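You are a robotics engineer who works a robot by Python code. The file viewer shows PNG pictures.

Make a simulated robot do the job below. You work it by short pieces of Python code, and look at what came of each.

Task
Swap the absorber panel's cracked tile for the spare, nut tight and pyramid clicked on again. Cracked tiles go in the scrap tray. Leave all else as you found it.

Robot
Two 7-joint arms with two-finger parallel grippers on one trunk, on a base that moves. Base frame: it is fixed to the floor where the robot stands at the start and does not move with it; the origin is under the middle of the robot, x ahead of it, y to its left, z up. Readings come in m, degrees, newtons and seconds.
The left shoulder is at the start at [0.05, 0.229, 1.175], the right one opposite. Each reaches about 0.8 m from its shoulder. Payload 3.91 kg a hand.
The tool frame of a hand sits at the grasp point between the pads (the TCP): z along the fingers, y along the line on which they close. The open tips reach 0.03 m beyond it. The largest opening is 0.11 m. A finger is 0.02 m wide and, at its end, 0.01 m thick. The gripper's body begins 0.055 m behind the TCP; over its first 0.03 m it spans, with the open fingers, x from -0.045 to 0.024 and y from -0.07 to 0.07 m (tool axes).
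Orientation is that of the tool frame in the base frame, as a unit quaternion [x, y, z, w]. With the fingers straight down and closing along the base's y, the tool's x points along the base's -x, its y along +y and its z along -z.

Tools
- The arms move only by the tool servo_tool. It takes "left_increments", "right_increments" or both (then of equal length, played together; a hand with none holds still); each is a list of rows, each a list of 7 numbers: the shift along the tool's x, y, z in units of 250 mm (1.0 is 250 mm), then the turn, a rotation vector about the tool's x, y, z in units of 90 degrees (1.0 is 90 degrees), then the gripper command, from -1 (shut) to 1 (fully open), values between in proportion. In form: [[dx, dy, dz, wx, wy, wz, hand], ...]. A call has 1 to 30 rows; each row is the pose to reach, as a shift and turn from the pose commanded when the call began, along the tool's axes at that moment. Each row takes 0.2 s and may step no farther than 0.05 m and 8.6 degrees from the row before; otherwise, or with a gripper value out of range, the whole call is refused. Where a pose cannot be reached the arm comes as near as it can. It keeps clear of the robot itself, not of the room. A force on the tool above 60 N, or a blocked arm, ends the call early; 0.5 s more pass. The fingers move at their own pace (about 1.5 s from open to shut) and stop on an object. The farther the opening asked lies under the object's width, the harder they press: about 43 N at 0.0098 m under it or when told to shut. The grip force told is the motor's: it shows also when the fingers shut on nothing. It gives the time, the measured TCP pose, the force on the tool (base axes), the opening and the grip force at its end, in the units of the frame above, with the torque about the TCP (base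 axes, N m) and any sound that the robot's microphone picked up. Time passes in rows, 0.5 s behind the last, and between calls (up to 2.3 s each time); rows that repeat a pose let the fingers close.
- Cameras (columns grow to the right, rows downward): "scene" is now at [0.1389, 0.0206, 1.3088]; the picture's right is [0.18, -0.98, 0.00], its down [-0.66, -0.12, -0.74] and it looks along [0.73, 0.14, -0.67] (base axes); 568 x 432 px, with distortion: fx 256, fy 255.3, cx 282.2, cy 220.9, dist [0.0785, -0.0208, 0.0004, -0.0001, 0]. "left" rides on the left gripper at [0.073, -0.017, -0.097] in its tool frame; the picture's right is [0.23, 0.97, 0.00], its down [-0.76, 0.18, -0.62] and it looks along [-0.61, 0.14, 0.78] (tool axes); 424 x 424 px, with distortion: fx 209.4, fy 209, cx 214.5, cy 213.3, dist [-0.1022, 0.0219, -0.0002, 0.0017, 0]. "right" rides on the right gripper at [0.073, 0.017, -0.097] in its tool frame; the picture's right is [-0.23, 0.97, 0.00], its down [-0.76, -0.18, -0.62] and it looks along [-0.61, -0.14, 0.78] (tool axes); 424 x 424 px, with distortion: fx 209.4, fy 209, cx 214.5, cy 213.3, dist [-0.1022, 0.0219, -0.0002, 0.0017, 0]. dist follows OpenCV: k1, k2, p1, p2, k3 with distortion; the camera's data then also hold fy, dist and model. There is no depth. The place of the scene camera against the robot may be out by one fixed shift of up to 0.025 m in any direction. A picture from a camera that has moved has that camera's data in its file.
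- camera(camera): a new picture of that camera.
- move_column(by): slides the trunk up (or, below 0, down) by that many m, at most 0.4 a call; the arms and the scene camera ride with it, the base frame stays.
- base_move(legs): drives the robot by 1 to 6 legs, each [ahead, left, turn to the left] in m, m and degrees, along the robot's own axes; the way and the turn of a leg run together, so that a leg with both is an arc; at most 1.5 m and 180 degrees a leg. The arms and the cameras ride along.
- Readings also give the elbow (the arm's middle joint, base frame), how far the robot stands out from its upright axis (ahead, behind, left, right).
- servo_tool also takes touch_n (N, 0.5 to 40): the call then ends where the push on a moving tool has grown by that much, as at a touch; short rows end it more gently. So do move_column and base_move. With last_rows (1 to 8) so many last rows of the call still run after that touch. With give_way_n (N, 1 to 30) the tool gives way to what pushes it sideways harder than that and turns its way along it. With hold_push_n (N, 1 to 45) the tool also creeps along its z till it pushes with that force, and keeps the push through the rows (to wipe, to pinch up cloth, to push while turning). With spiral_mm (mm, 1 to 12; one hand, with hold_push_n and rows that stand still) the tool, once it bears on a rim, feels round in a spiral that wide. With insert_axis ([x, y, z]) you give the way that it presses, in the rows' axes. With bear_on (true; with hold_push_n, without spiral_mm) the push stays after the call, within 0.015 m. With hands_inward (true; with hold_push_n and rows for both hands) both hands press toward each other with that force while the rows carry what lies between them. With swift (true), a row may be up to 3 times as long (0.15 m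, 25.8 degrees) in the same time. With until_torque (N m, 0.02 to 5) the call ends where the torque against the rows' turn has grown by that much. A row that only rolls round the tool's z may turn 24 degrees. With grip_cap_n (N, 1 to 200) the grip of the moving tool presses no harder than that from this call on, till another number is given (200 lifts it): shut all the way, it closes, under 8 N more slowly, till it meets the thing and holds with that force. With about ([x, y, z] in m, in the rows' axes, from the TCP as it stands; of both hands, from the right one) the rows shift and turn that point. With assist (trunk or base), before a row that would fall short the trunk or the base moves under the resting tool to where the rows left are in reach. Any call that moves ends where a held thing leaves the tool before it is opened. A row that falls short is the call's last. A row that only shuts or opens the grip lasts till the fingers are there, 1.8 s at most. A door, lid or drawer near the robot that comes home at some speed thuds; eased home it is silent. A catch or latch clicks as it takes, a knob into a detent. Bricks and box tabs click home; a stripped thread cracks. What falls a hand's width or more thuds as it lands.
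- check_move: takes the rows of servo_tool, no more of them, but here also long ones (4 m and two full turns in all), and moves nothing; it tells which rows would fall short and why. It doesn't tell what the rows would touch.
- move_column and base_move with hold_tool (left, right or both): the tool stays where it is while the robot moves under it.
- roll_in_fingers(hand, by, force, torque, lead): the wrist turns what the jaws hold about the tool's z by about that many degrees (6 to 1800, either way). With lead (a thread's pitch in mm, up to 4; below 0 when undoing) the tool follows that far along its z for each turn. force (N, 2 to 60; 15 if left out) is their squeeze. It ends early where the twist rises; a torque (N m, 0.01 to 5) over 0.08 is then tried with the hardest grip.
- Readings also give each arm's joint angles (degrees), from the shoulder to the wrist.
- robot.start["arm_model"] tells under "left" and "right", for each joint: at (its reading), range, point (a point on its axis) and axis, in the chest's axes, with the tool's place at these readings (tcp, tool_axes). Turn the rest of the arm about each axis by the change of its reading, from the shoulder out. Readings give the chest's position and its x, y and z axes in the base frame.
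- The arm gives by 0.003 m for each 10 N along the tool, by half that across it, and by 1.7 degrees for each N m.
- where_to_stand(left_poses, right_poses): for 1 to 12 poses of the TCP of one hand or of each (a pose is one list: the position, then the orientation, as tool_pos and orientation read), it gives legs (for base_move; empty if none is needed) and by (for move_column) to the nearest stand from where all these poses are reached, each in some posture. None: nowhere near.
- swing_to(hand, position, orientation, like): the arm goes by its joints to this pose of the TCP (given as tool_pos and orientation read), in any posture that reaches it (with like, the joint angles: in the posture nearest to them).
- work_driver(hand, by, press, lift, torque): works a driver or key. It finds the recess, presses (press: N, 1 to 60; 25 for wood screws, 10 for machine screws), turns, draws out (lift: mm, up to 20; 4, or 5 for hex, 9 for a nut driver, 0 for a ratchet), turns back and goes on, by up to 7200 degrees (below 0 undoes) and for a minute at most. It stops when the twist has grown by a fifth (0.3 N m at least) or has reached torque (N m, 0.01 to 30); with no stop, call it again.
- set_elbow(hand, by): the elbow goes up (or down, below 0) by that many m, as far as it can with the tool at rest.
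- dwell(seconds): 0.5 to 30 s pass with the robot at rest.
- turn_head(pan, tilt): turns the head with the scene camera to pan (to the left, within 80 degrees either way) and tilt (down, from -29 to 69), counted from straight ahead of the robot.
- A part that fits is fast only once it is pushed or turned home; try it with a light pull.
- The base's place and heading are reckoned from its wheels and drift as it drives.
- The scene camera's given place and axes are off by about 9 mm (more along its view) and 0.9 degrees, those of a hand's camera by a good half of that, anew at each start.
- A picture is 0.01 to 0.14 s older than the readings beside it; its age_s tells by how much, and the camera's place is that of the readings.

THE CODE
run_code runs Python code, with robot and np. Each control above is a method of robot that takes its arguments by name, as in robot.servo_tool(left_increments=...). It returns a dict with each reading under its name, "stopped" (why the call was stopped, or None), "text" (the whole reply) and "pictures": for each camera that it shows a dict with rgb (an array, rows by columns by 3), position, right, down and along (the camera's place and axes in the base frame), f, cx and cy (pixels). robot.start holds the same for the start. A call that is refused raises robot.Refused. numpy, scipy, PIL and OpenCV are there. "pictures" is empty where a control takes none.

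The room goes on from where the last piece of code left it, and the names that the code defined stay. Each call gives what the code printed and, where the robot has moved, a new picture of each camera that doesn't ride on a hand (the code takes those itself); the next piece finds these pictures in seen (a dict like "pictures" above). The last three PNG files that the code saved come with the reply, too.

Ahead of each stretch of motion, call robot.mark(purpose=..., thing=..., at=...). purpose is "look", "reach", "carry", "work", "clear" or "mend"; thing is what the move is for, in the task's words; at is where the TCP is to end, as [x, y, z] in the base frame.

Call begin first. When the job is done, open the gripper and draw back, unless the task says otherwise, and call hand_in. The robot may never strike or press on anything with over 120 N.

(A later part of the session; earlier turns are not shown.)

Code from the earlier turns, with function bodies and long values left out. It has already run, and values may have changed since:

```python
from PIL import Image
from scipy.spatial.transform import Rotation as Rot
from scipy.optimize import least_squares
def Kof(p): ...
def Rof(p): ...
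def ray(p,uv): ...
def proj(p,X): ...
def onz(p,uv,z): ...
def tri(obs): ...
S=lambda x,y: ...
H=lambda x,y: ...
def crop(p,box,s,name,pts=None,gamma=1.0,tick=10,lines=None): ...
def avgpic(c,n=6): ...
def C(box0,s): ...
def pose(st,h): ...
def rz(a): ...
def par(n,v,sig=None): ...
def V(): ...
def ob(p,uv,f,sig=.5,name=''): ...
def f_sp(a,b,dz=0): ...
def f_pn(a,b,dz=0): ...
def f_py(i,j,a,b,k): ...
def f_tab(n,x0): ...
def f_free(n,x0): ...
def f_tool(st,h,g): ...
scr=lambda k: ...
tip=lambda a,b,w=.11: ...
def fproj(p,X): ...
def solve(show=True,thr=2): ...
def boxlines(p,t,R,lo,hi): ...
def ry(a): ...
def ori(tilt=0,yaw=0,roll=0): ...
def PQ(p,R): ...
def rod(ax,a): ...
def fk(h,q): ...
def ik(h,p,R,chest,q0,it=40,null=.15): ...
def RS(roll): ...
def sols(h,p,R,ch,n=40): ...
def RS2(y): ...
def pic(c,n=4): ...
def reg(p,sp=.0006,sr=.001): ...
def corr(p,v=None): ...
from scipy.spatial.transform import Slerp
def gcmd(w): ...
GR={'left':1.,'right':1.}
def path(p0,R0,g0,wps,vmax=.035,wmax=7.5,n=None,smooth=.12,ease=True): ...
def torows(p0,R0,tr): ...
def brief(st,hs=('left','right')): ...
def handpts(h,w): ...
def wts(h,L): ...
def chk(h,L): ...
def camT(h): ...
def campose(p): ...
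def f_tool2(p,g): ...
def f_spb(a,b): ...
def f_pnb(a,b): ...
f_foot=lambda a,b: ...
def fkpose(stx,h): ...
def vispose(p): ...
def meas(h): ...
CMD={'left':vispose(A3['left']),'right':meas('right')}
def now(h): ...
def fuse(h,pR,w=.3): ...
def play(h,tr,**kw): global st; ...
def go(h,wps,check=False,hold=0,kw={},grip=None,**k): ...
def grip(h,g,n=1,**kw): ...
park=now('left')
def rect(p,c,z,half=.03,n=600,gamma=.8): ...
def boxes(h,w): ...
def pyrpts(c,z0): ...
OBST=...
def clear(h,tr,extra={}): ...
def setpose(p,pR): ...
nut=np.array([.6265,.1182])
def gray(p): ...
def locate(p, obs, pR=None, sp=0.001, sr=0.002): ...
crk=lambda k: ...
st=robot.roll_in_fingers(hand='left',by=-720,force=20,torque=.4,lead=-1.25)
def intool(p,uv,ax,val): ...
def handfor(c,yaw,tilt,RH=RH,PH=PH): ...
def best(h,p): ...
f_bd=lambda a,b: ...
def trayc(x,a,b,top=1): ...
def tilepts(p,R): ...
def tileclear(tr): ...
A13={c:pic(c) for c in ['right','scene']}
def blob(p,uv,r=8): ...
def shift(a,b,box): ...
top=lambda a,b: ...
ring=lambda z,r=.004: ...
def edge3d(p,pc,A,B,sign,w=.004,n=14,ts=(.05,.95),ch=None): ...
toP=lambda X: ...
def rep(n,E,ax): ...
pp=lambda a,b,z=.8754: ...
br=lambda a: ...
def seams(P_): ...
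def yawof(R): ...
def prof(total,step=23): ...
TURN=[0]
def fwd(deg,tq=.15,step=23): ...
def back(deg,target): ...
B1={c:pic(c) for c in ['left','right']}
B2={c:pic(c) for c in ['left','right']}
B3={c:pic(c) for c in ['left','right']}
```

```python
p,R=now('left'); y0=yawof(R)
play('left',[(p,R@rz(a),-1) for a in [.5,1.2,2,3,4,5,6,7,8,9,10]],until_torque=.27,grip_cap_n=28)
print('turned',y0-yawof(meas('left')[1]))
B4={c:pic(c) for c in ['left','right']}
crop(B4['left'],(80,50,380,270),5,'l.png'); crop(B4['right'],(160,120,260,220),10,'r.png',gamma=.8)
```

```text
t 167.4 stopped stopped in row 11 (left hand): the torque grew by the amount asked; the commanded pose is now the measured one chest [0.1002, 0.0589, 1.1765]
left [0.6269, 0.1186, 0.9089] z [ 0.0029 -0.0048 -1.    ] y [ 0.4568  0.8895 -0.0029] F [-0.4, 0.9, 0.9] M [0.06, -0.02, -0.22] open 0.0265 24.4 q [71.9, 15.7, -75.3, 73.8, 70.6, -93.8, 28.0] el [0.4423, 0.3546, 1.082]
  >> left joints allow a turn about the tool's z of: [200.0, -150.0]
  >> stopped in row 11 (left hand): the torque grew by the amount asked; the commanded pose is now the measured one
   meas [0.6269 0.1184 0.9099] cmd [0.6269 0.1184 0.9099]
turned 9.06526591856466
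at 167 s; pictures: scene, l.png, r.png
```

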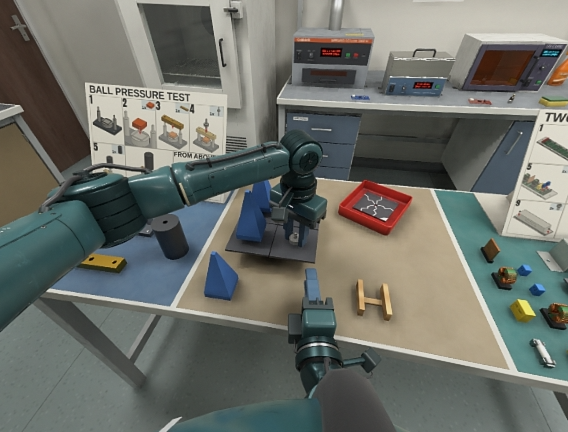

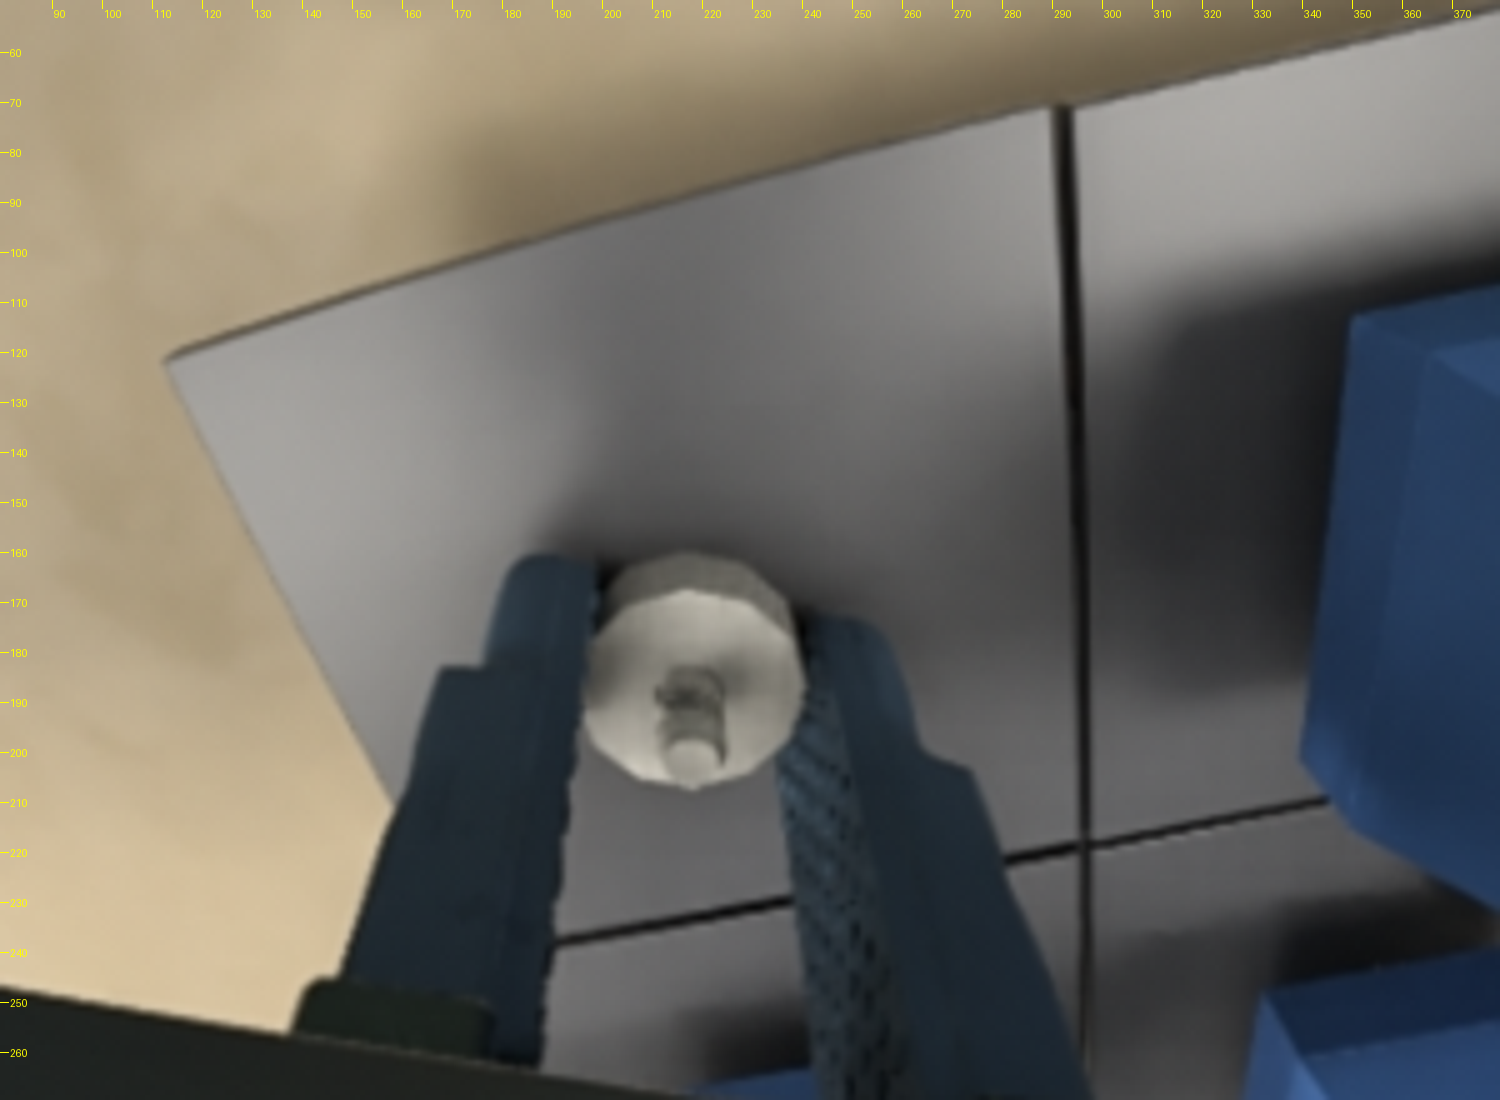

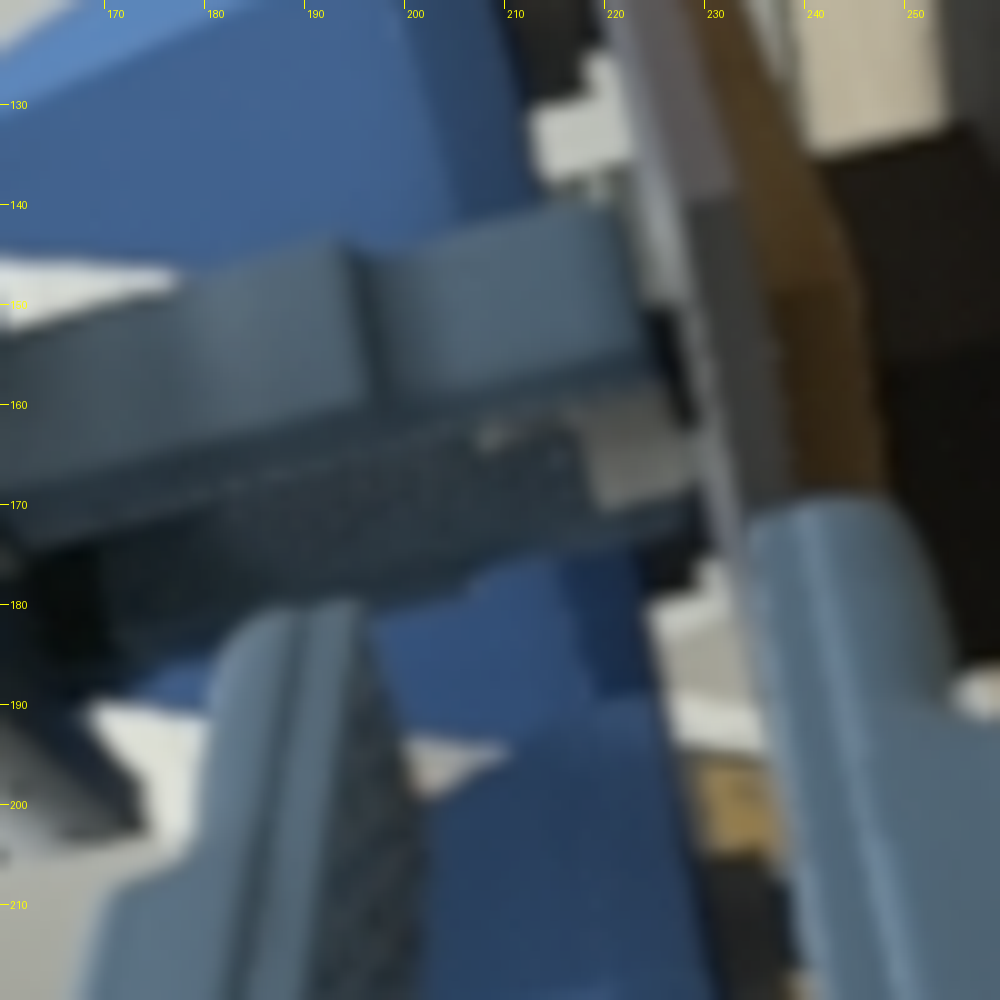

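```python
p,R=now('left'); y0=yawof(R)
play('left',[(p,R@rz(a),-1) for a in [1,2,2.6]])
print('turned',y0-yawof(meas('left')[1]))
B5={c:pic(c) for c in ['left']}
crop(B5['left'],(80,50,380,270),5,'l.png')
```

```text
t 168.3 stopped None chest [0.1002, 0.0589, 1.1765]
left [0.6269, 0.1186, 0.9089] z [ 0.0014 -0.0024 -1.    ] y [ 0.4842  0.8749 -0.0014] F [-1.0, -0.4, 1.0] M [0.03, 0.01, 0.34] open 0.0265 24.7 q [71.9, 15.8, -75.4, 73.8, 70.6, -93.7, 26.2] el [0.4423, 0.3546, 1.082]
  >> left joints allow a turn about the tool's z of: [200.0, -160.0]
   meas [0.6267 0.1187 0.9099] cmd [0.6268 0.1185 0.9099]
turned 1.762550181065226
at 168 s; pictures: scene, l.png
```

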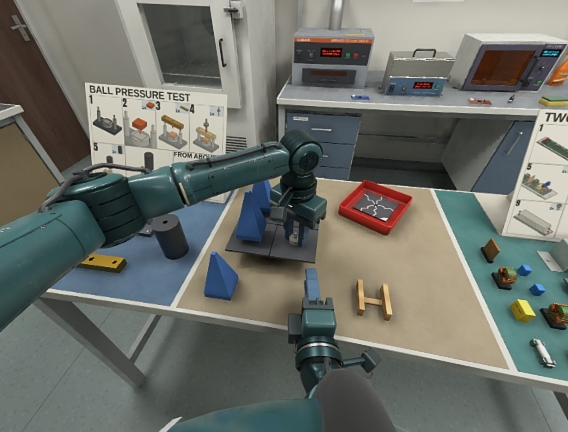

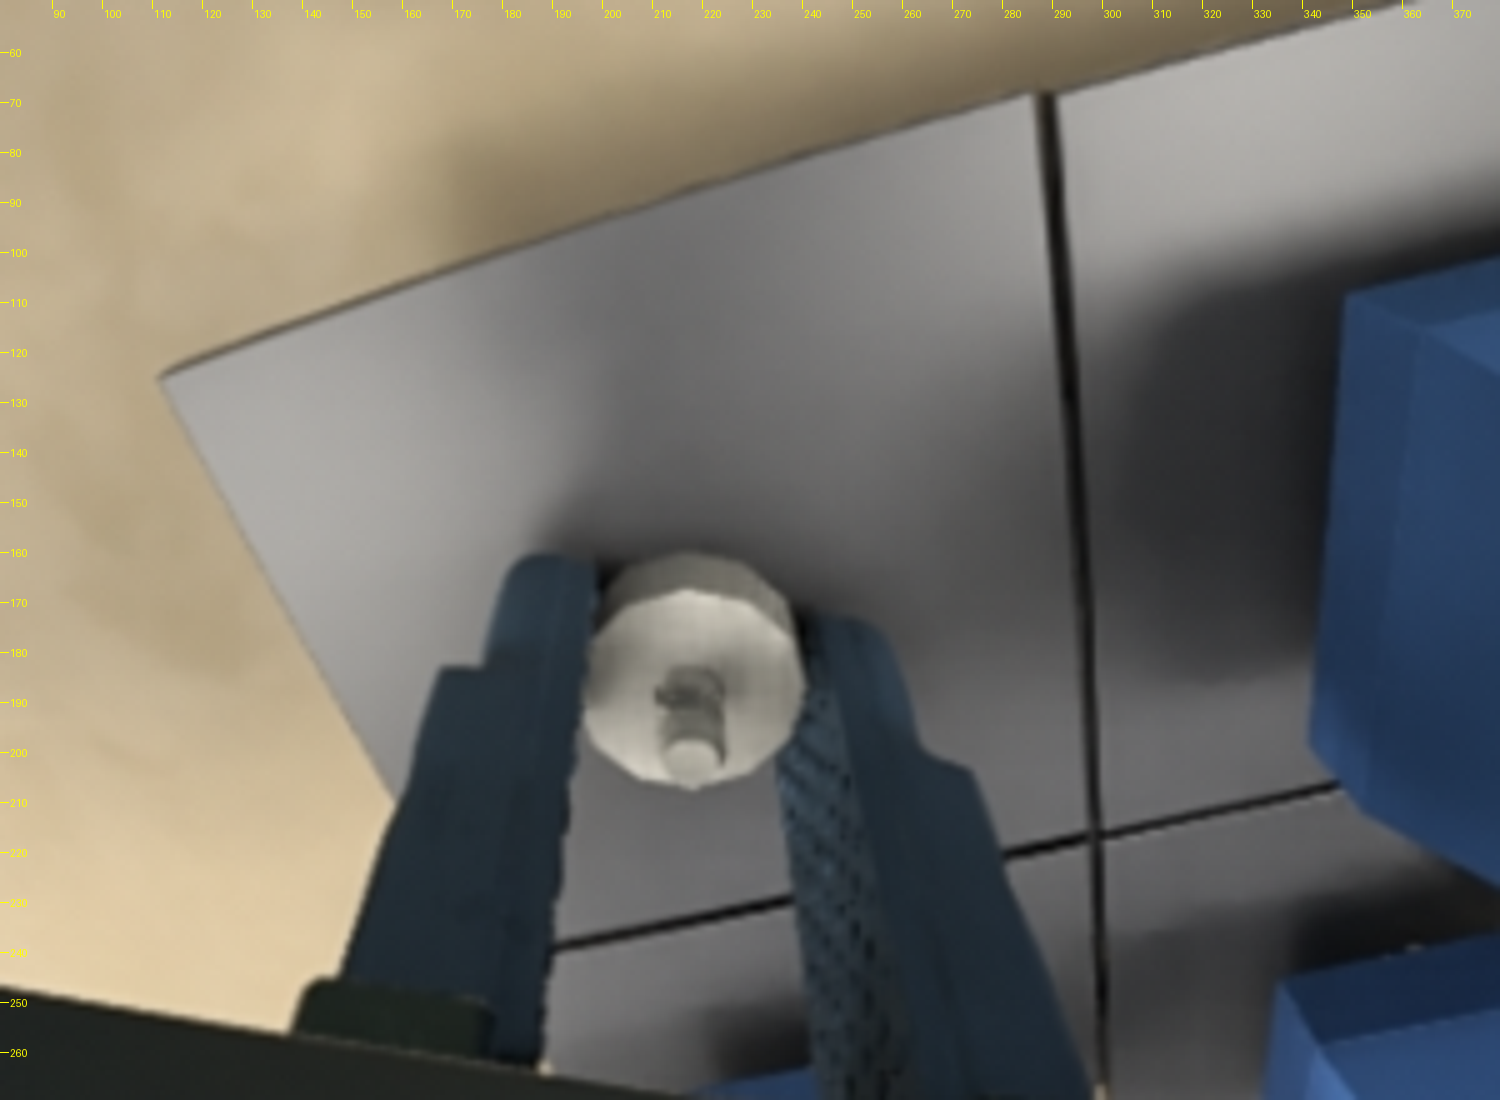

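```python
p,R=now('left'); g0=gcmd(.04); g1=gcmd(.082); pk=np.array([.5003,.2604,.8491]); Rk=park[1]
trL=[(p,R,g0)]+path(p,R,g0,[([*nut,.958],ori(0,-22),gcmd(.05)),([.565,.13,.995],ori(12,-10),g1),(pk+[-.014,-.004,.135],ori(38,0),g1),(pk+[-.024,0,.06],Rk,g1),(pk+[-.006,0,.012],Rk,g1)],vmax=.03,smooth=.14)
pr,Rr=now('right'); trR=path(pr,Rr,GR['right'],[([.465,.01,.908],Rr,GR['right']),([.445,-.045,.91],Rr,gcmd(.08))],n=10,smooth=.4); trR+=[trR[-1]]*(len(trL)-len(trR))
OBST.pop('edge'); clear('left',trL)
rl,rr=torows(p,R,trL),torows(pr,Rr,trR); c=robot.check_move(left_increments=rl,right_increments=rr)['text']; print(len(rl),c)
if c.startswith('every'):
    robot.mark(purpose='reach',thing='pyramid',at=pk.tolist())
    st=robot.servo_tool(left_increments=rl,right_increments=rr); brief(st); GR['left']=rl[-1][6]; GR['right']=rr[-1][6]; fuse('left',trL[-1][:2],.7); fuse('right',trR[-1][:2],.5)
A22={c:pic(c) for c in ['left','right','scene']}
crop(A22['left'],(40,0,424,300),4,'l.png',gamma=.7); crop(A22['right'],(170,120,330,280),7,'r.png',gamma=.7); crop(A22['scene'],(200,170,340,310),8,'s.png',gamma=.7)
```

```text
{'NL': (0.0252, 0, 'body'), 'FR': (0.0362, 0, 'con'), 'FL': (0.0604, 0, 'body'), 'park': (0.0134, 16, 'f-'), 'rim': (0.2024, 0, 'con'), 'stud': (0.0198, 0, 'f-')}
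17 every row is in reach
t 172.0 stopped None chest [0.1001, 0.0589, 1.176]
left [0.4942, 0.2604, 0.8606] z [ 0.7061  0.0078 -0.7081] y [-0.0078  1.      0.0033] F [-0.5, -0.3, -0.1] M [0.02, -0.04, 0.01] open 0.0817 0.0 q [44.7, 58.5, -84.9, 133.3, 4.3, -75.5, 86.4] el [0.2786, 0.5427, 1.0471]
right [0.4449, -0.0444, 0.91] z [ 0.9822  0.1832 -0.0412] y [-0.0423  0.0021 -0.9991] F [0.0, -0.5, -0.1] M [-0.02, 0.02, 0.01] open 0.0804 0.1 q [-7.1, 39.1, -57.8, 130.3, -72.0, -55.0, -4.4] el [0.1247, -0.3504, 0.923]
  >> left joints allow a turn about the tool's z of: [300.0, -170.0]
  >> right joints allow a turn about the tool's z of: [60.0, -180.0]
   meas [0.4939 0.2601 0.8606] cmd [0.494  0.2602 0.8608]
   meas [ 0.4446 -0.0451  0.91  ] cmd [ 0.4448 -0.0451  0.91  ]
at 172 s; pictures: scene, l.png, r.png, s.png
```

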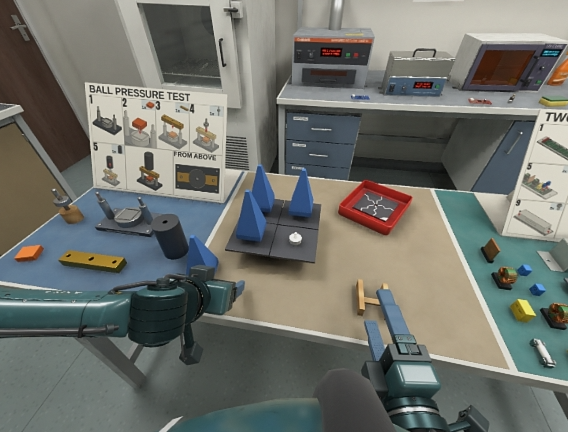

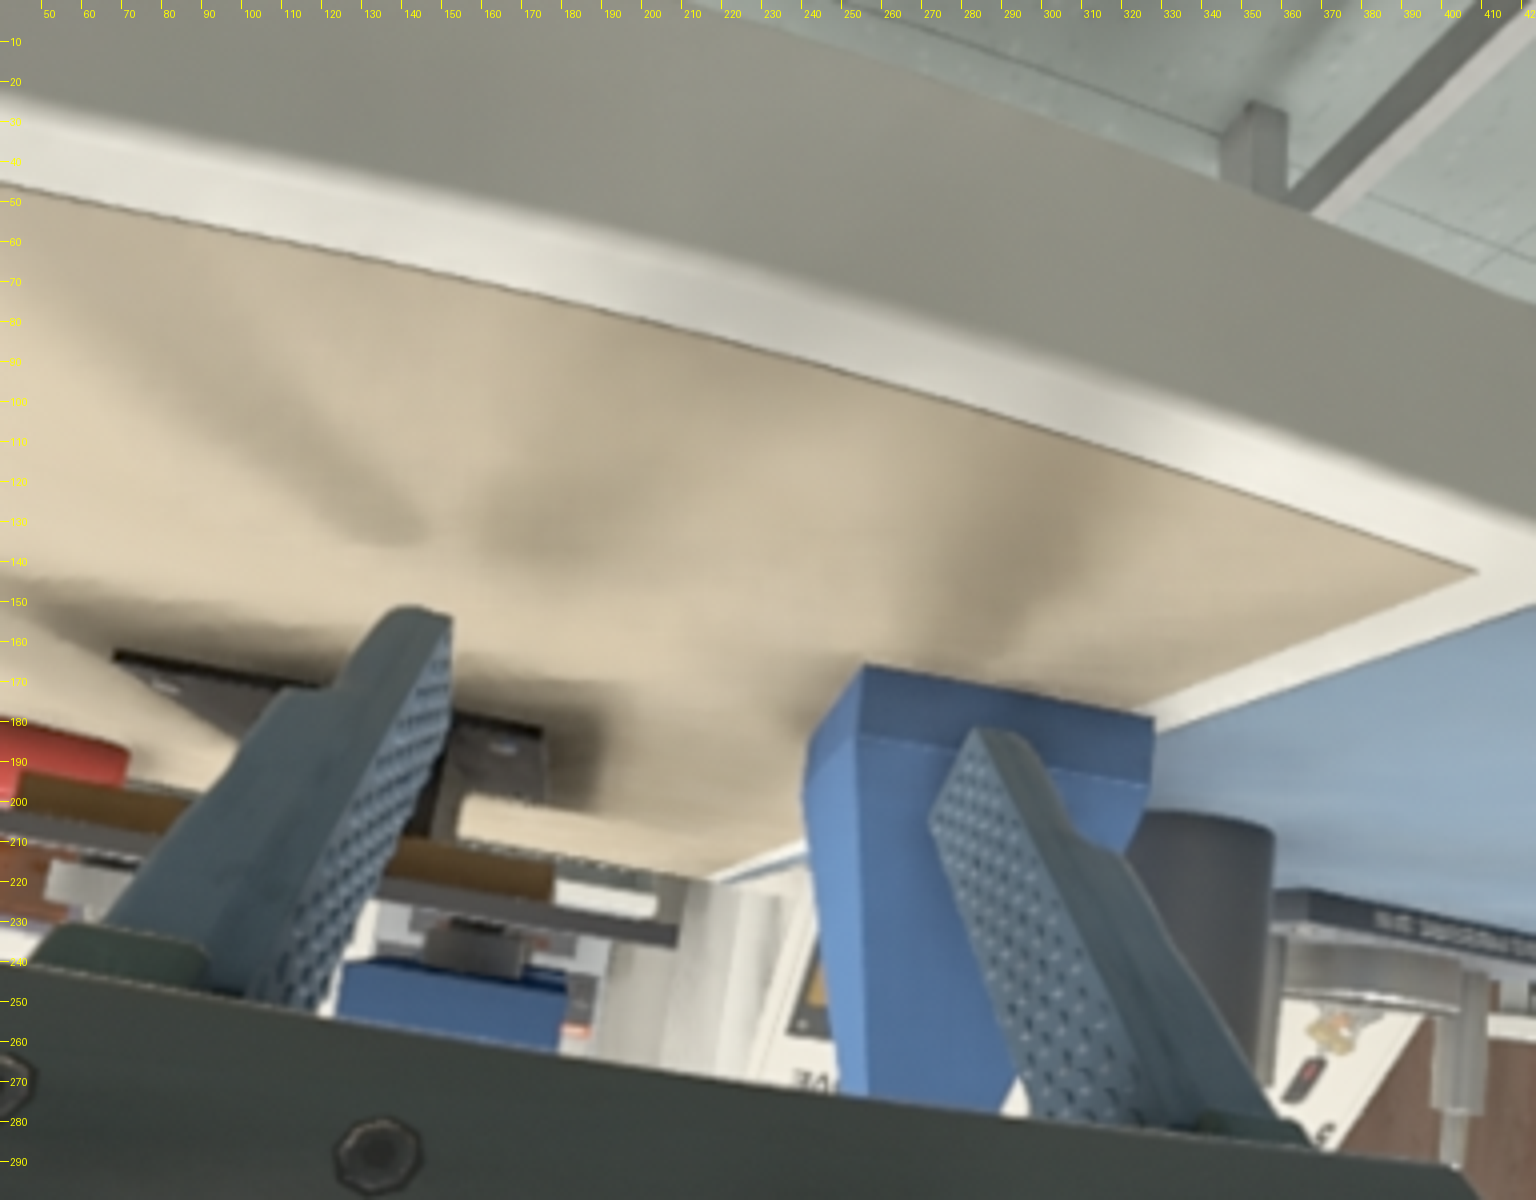

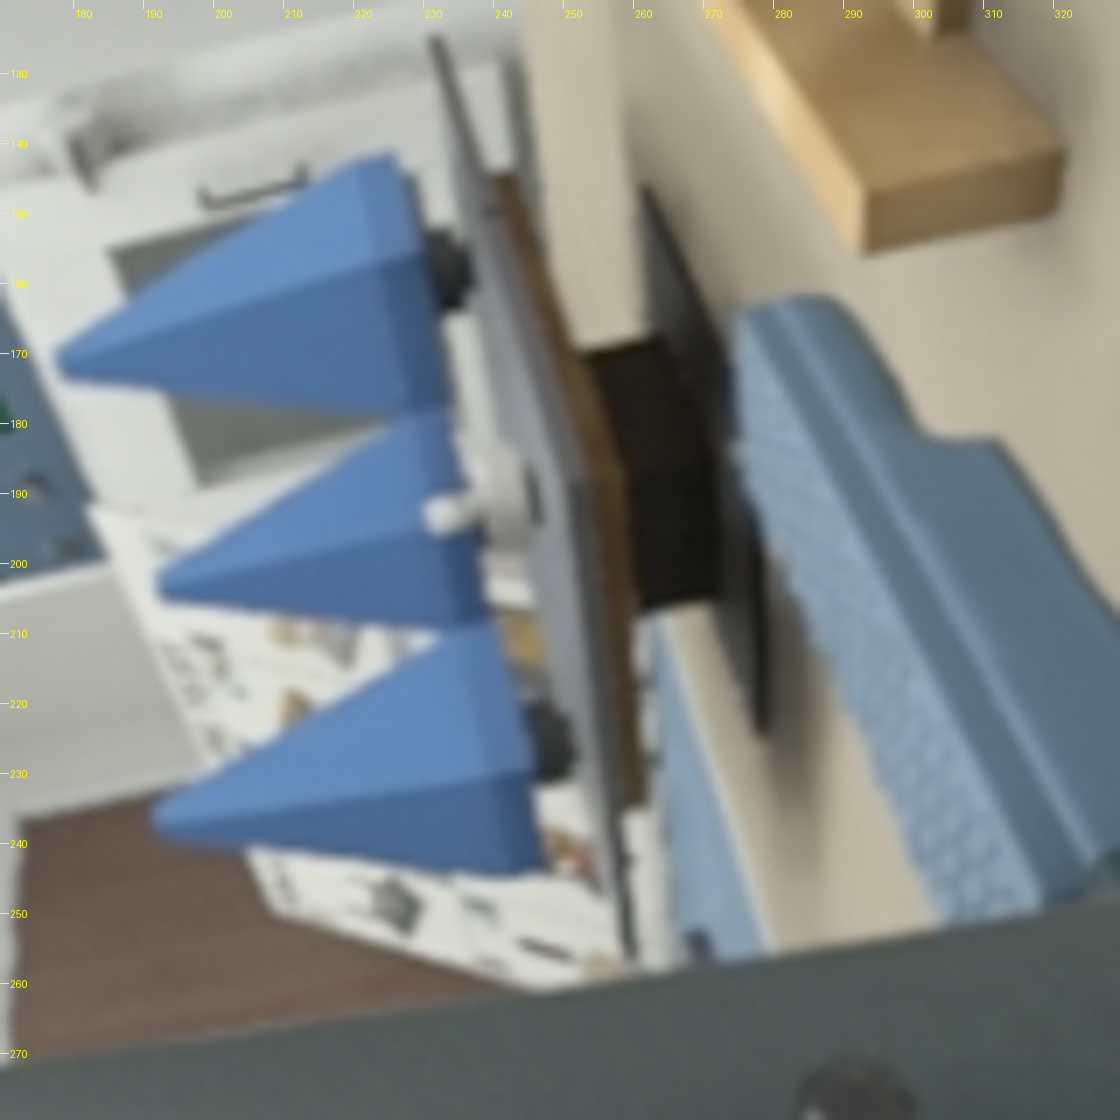

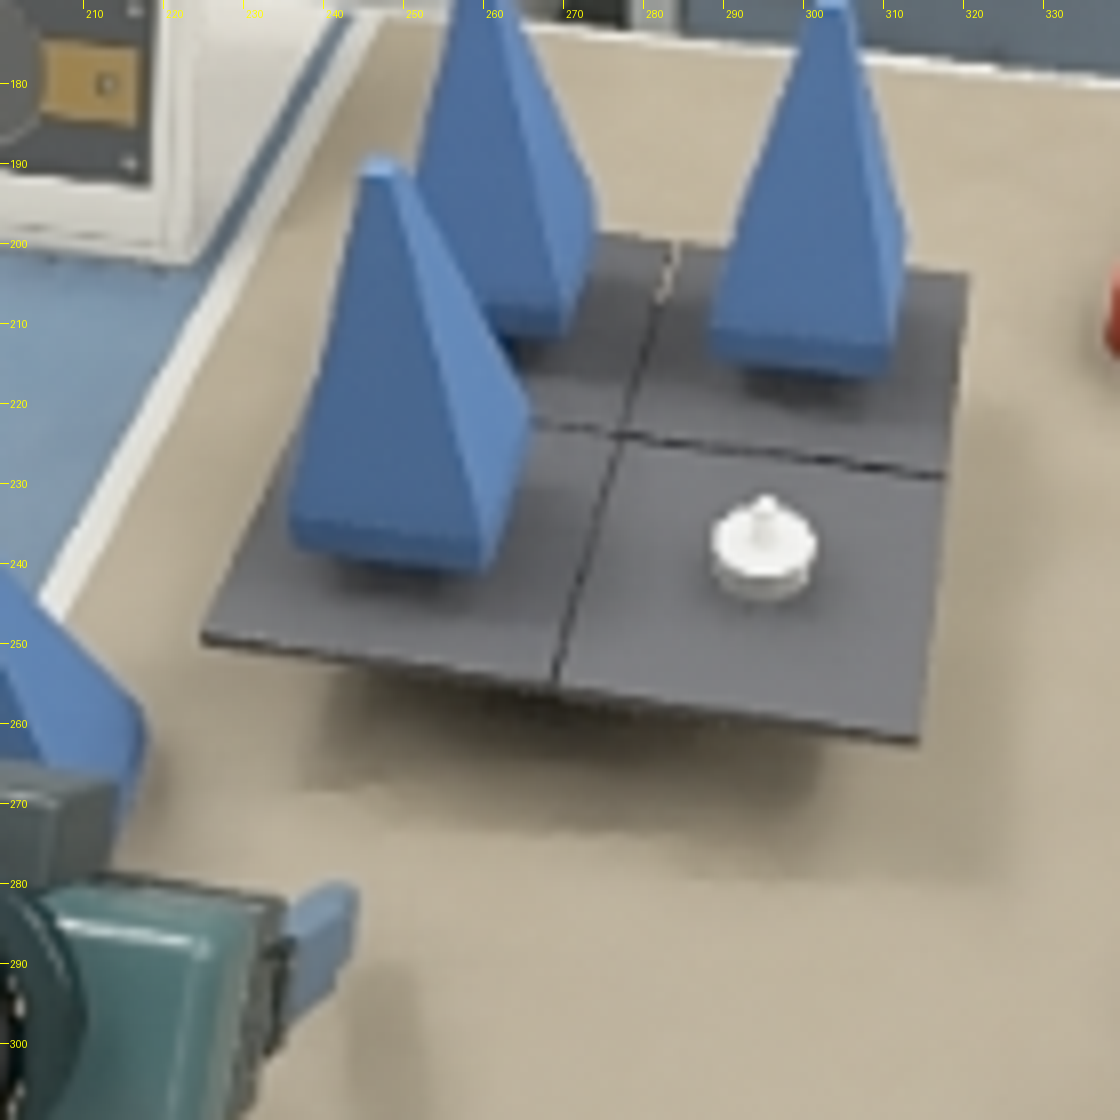

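```python
cl=C((40,0),4); v=V()
q,t,pl=locate(A22['left'],[(f_foot(-1,-1)(v),cl(114,648)),(f_foot(-1,1)(v),cl(543,727)),(f_pn(-1,1)(v),cl(678,949)),(f_pnb(-1,1)(v),cl(679,925)),(f_py(-1,1,-1,1,1)(v),cl(569,991)),(f_py(-1,1,-1,-1,1)(v),cl(344,962))],meas('left'),.0006,.0015)
def fitpyr(q,obs,x0):
    f=lambda x,a,b,k:np.r_[x[:2],.82]+rz(x[2])@np.array([a*v['pyr'][0],b*v['pyr'][0],k*(v['pyr'][2]-v['pyr'][1])])
    o=least_squares(lambda x:np.concatenate([fproj(q,f(x,*abk))-uv for uv,abk in obs]),x0); print(o.x,o.fun.round(1)); return o.x
PY=fitpyr(q,[(cl(864,662),(-1,-1,0)),(cl(1155,717),(-1,1,0)),(cl(809,746),(1,-1,0)),(cl(856,733),(-1,-1,1)),(cl(1152,786),(-1,1,1))],[.56,.32,0])
sc=corr(A22['scene'])
Image.fromarray(np.vstack([np.array(crop(x,(0,170,260,300),5,None,pts=proj(sc,[[*PY[:2],.935],v['cyl']]))) for x in (A13['scene'],A22['scene'])])).save('s.png'); print(v['cyl'])
```

```text
pose [0.4935 0.26   0.8604] rms 0.38
[0.5475 0.3186 7.6069] [ 0.3  0.4 -0.  -0.1  0.6 -1.5 -0.   0.  -0.6 -0.3]
[0.594  0.4084 0.9169]
at 172 s; pictures: s.png
```

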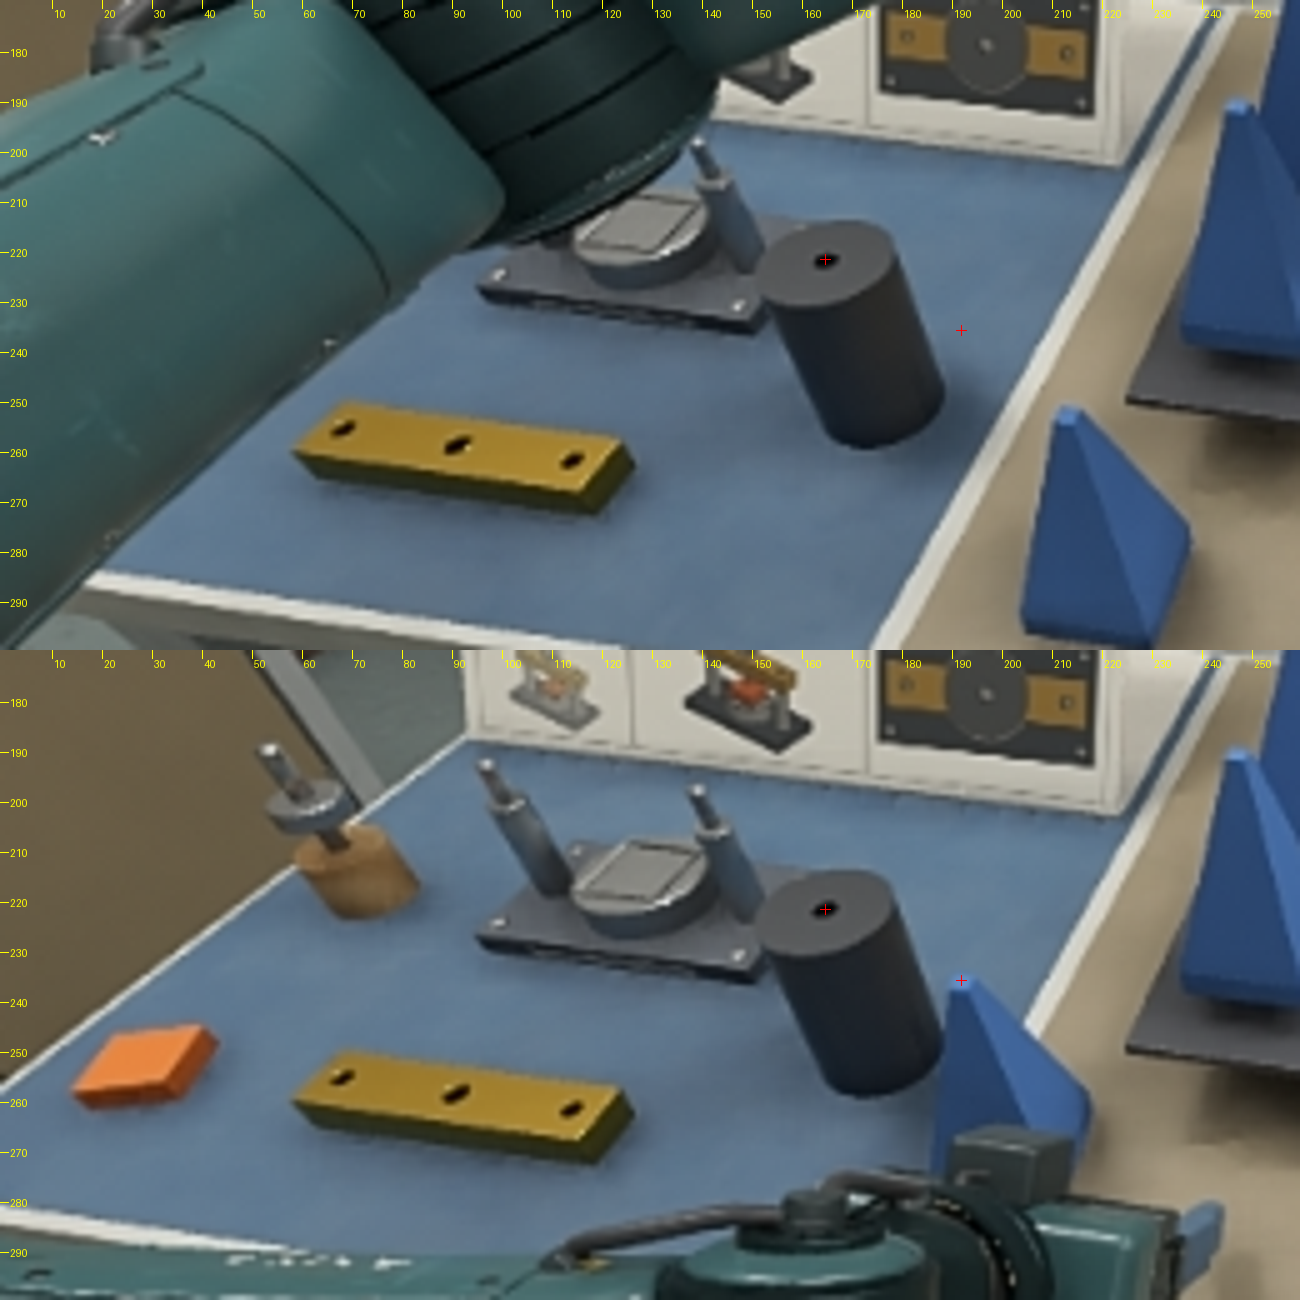

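```python
def dense(p0,R0,tr,k=5):
    out=[];a=(p0,R0,tr[0][2])
    for b in tr:
        s=Slerp([0,1],Rot.from_matrix(np.array([a[1],b[1]])))
        out+=[(a[0]+(b[0]-a[0])*x,s(x).as_matrix(),b[2]) for x in np.arange(1,k+1)/k]; a=b
    return out
clear('left',dense(*trL[0][:2],trL[1:13]))
crop(A22['left'],(225,150,340,285),10,'l.png',gamma=.7)
def pyrat(x): return (pyrpts([0,0],.82))@rz(x[2]).T+[x[0],x[1],0]
OBST['park']=pyrat(PY); OBST['cyl']=np.array([[.594+.032*np.cos(a),.408+.032*np.sin(a),z] for a in np.linspace(0,6.3,40) for z in np.linspace(.82,.917,15)])
OBST['panel']=np.array([f_pn(a,b)(v) for a in np.linspace(-1,1,25) for b in np.linspace(-1,1,25)])
clear('left',[(*t,GR['left'])])
def pyrlines(q,x,z0=.82):
    f=lambda a,b,w,z:np.r_[x[:2],z0+z]+rz(x[2])@np.array([a*w,b*w,0]); cs_=[(-1,-1),(-1,1),(1,1),(1,-1),(-1,-1)]; L=[]
    seg=lambda A,B:[tuple(u) for u in proj(q,np.linspace(A,B,8))]
    for i in range(4):
        L+=[seg(f(*cs_[i],.0277,0),f(*cs_[i+1],.0277,0)),seg(f(*cs_[i],.0277,.0131),f(*cs_[i+1],.0277,.0131)),seg(f(*cs_[i],.0277,0),f(*cs_[i],.0277,.0131)),seg(f(*cs_[i],.0277,.0131),f(*cs_[i],.004,.115))]
    return L
crop(A22['left'],(225,150,340,285),10,'l2.png',gamma=.7,lines=pyrlines(q,PY)); crop(A22['scene'],(175,225,235,285),14,'s.png',lines=pyrlines(sc,PY))
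```

```text
{'NL': (0.0234, 20, 'f+'), 'FR': (0.0366, 0, 'con'), 'FL': (0.061, 0, 'body'), 'park': (0.0211, 45, 'f+'), 'rim': (0.2033, 0, 'f-'), 'stud': (0.0208, 0, 'f-')}
{'NL': (0.0877, 0, 'f-'), 'FR': (0.1925, 0, 'f-'), 'FL': (0.1828, 0, 'f-'), 'park': (0.0018, 0, 'f+'), 'rim': (0.3445, 0, 'f-'), 'stud': (0.1372, 0, 'f-'), 'cyl': (0.085, 0, 'f+'), 'panel': (0.0612, 0, 'f-')}
at 172 s; pictures: l.png, l2.png, s.png
```

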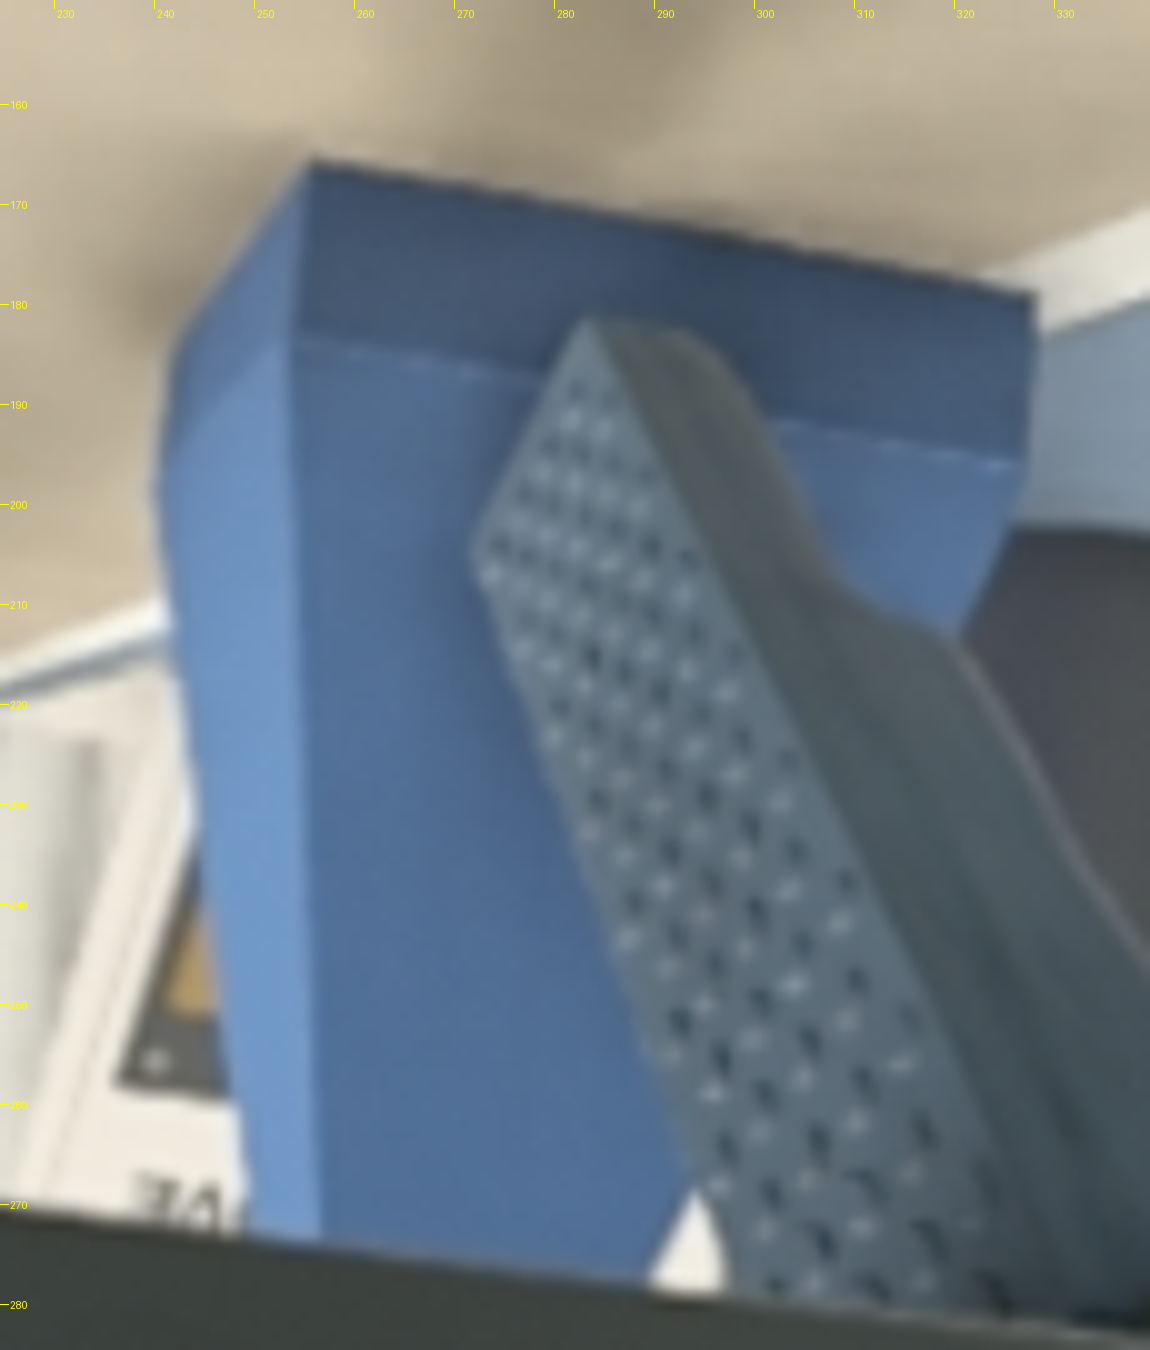

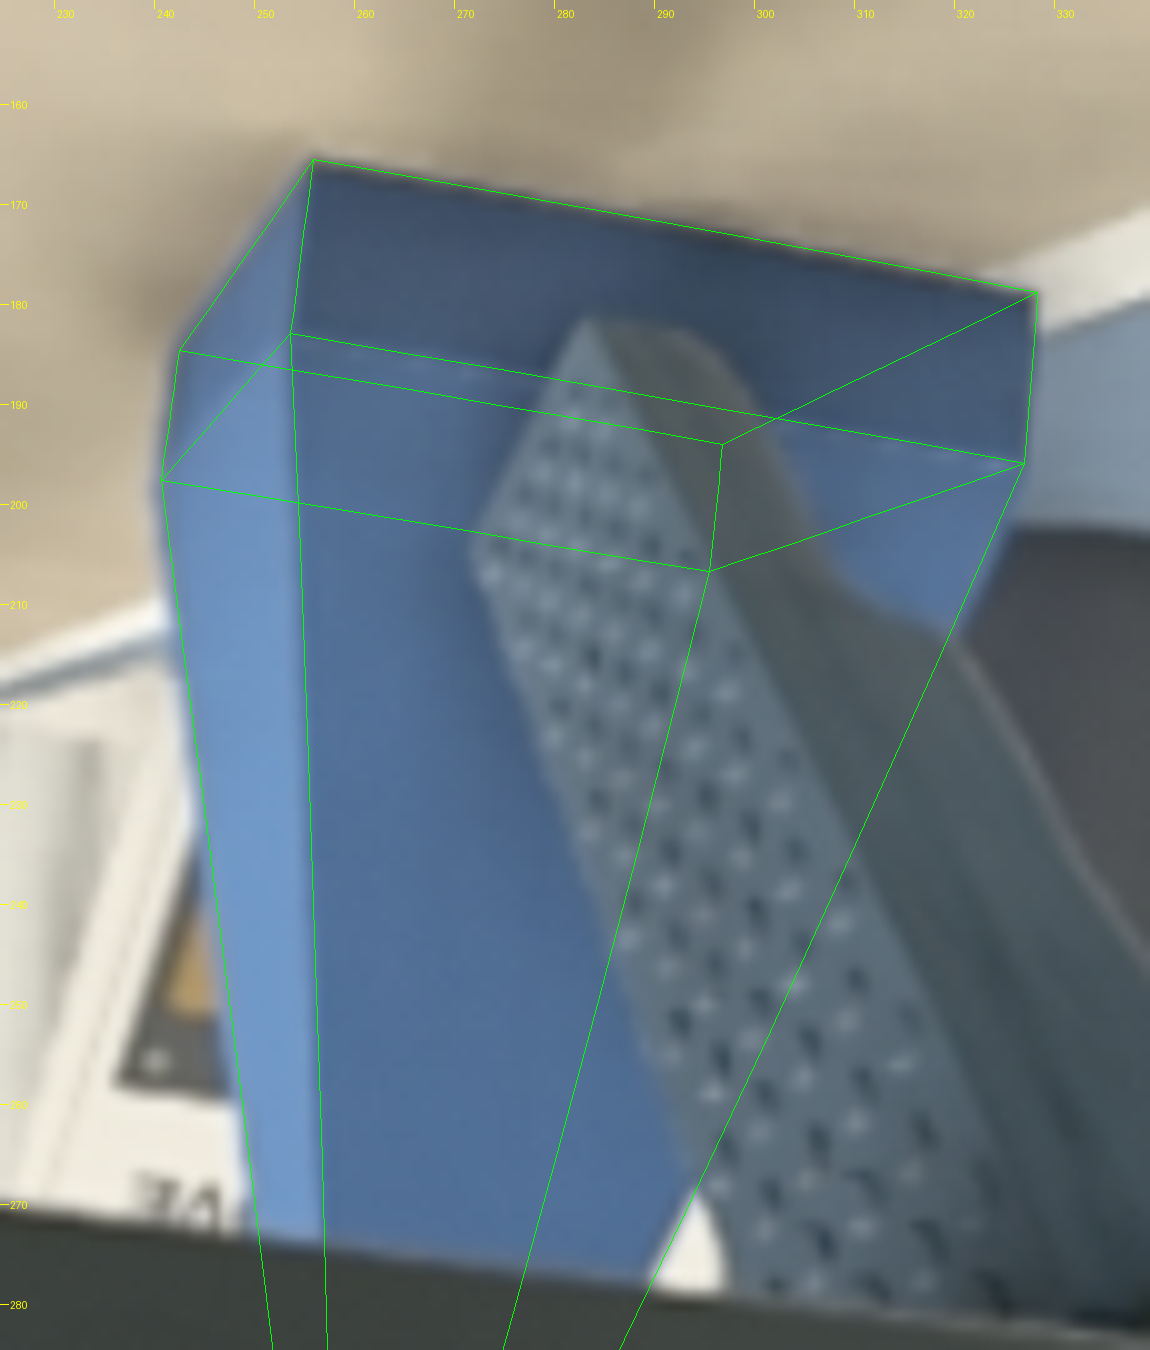

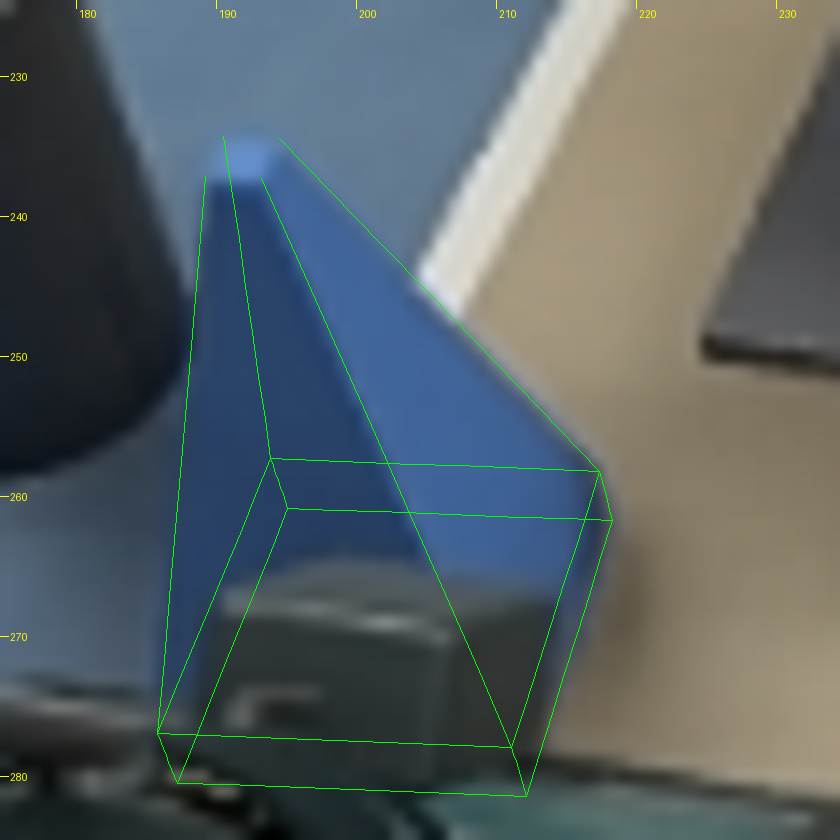

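```python
CMD['left']=t; p,R=t; Rg=ori(45,7.4); INH=np.array([.0106,0,.0307]); pg=np.r_[PY[:2],.82]-Rg@INH; print(pg)
f=rz(7.4)[:,0]
W=[(p+[-.022,.004,0],R),(pg-f*.066+[0,0,.009],Rg),(pg-f*.045+[0,0,.006],Rg),(pg,Rg)]
tr=go('left',W,check=True,vmax=.014,smooth=.1); clear('left',dense(p,R,tr)[12:])
if robot.check_move(left_increments=torows(p,R,tr))['text'].startswith('every'):
    robot.mark(purpose='mend',thing='pyramid',at=pg.tolist())
    play('left',tr)
A23={c:pic(c) for c in ['left']}
crop(A23['left'],(40,40,424,300),4,'l.png',gamma=.7,pts=[C((40,40),4)(*x) for x in [(551,381),(985,480),(528,485),(976,581)]])
```

```text
[0.5334 0.3168 0.8492]
12 every row is in reach
{'NL': (0.0616, 47, 'f-'), 'FR': (0.1853, 47, 'f-'), 'FL': (0.143, 47, 'f-'), 'park': (0.0129, 34, 'f-'), 'rim': (0.3464, 47, 'f-'), 'stud': (0.1558, 0, 'f-'), 'cyl': (0.0193, 47, 'f+'), 'panel': (0.0331, 47, 'f-')}
t 174.7 stopped None chest [0.1002, 0.0589, 1.1758]
left [0.5342, 0.317, 0.8488] z [ 0.6982  0.091  -0.7101] y [-0.1279  0.9918  0.0013] F [0.4, 0.0, -0.4] M [0.02, -0.01, -0.03] open 0.0817 0.0 q [46.2, 62.9, -82.4, 125.4, 8.6, -68.2, 87.7] el [0.2665, 0.5564, 1.0688]
  >> left joints allow a turn about the tool's z of: [290.0, -170.0]
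   meas [0.5343 0.3171 0.8494] cmd [0.5336 0.3169 0.8493]
at 175 s; pictures: scene, l.png
```

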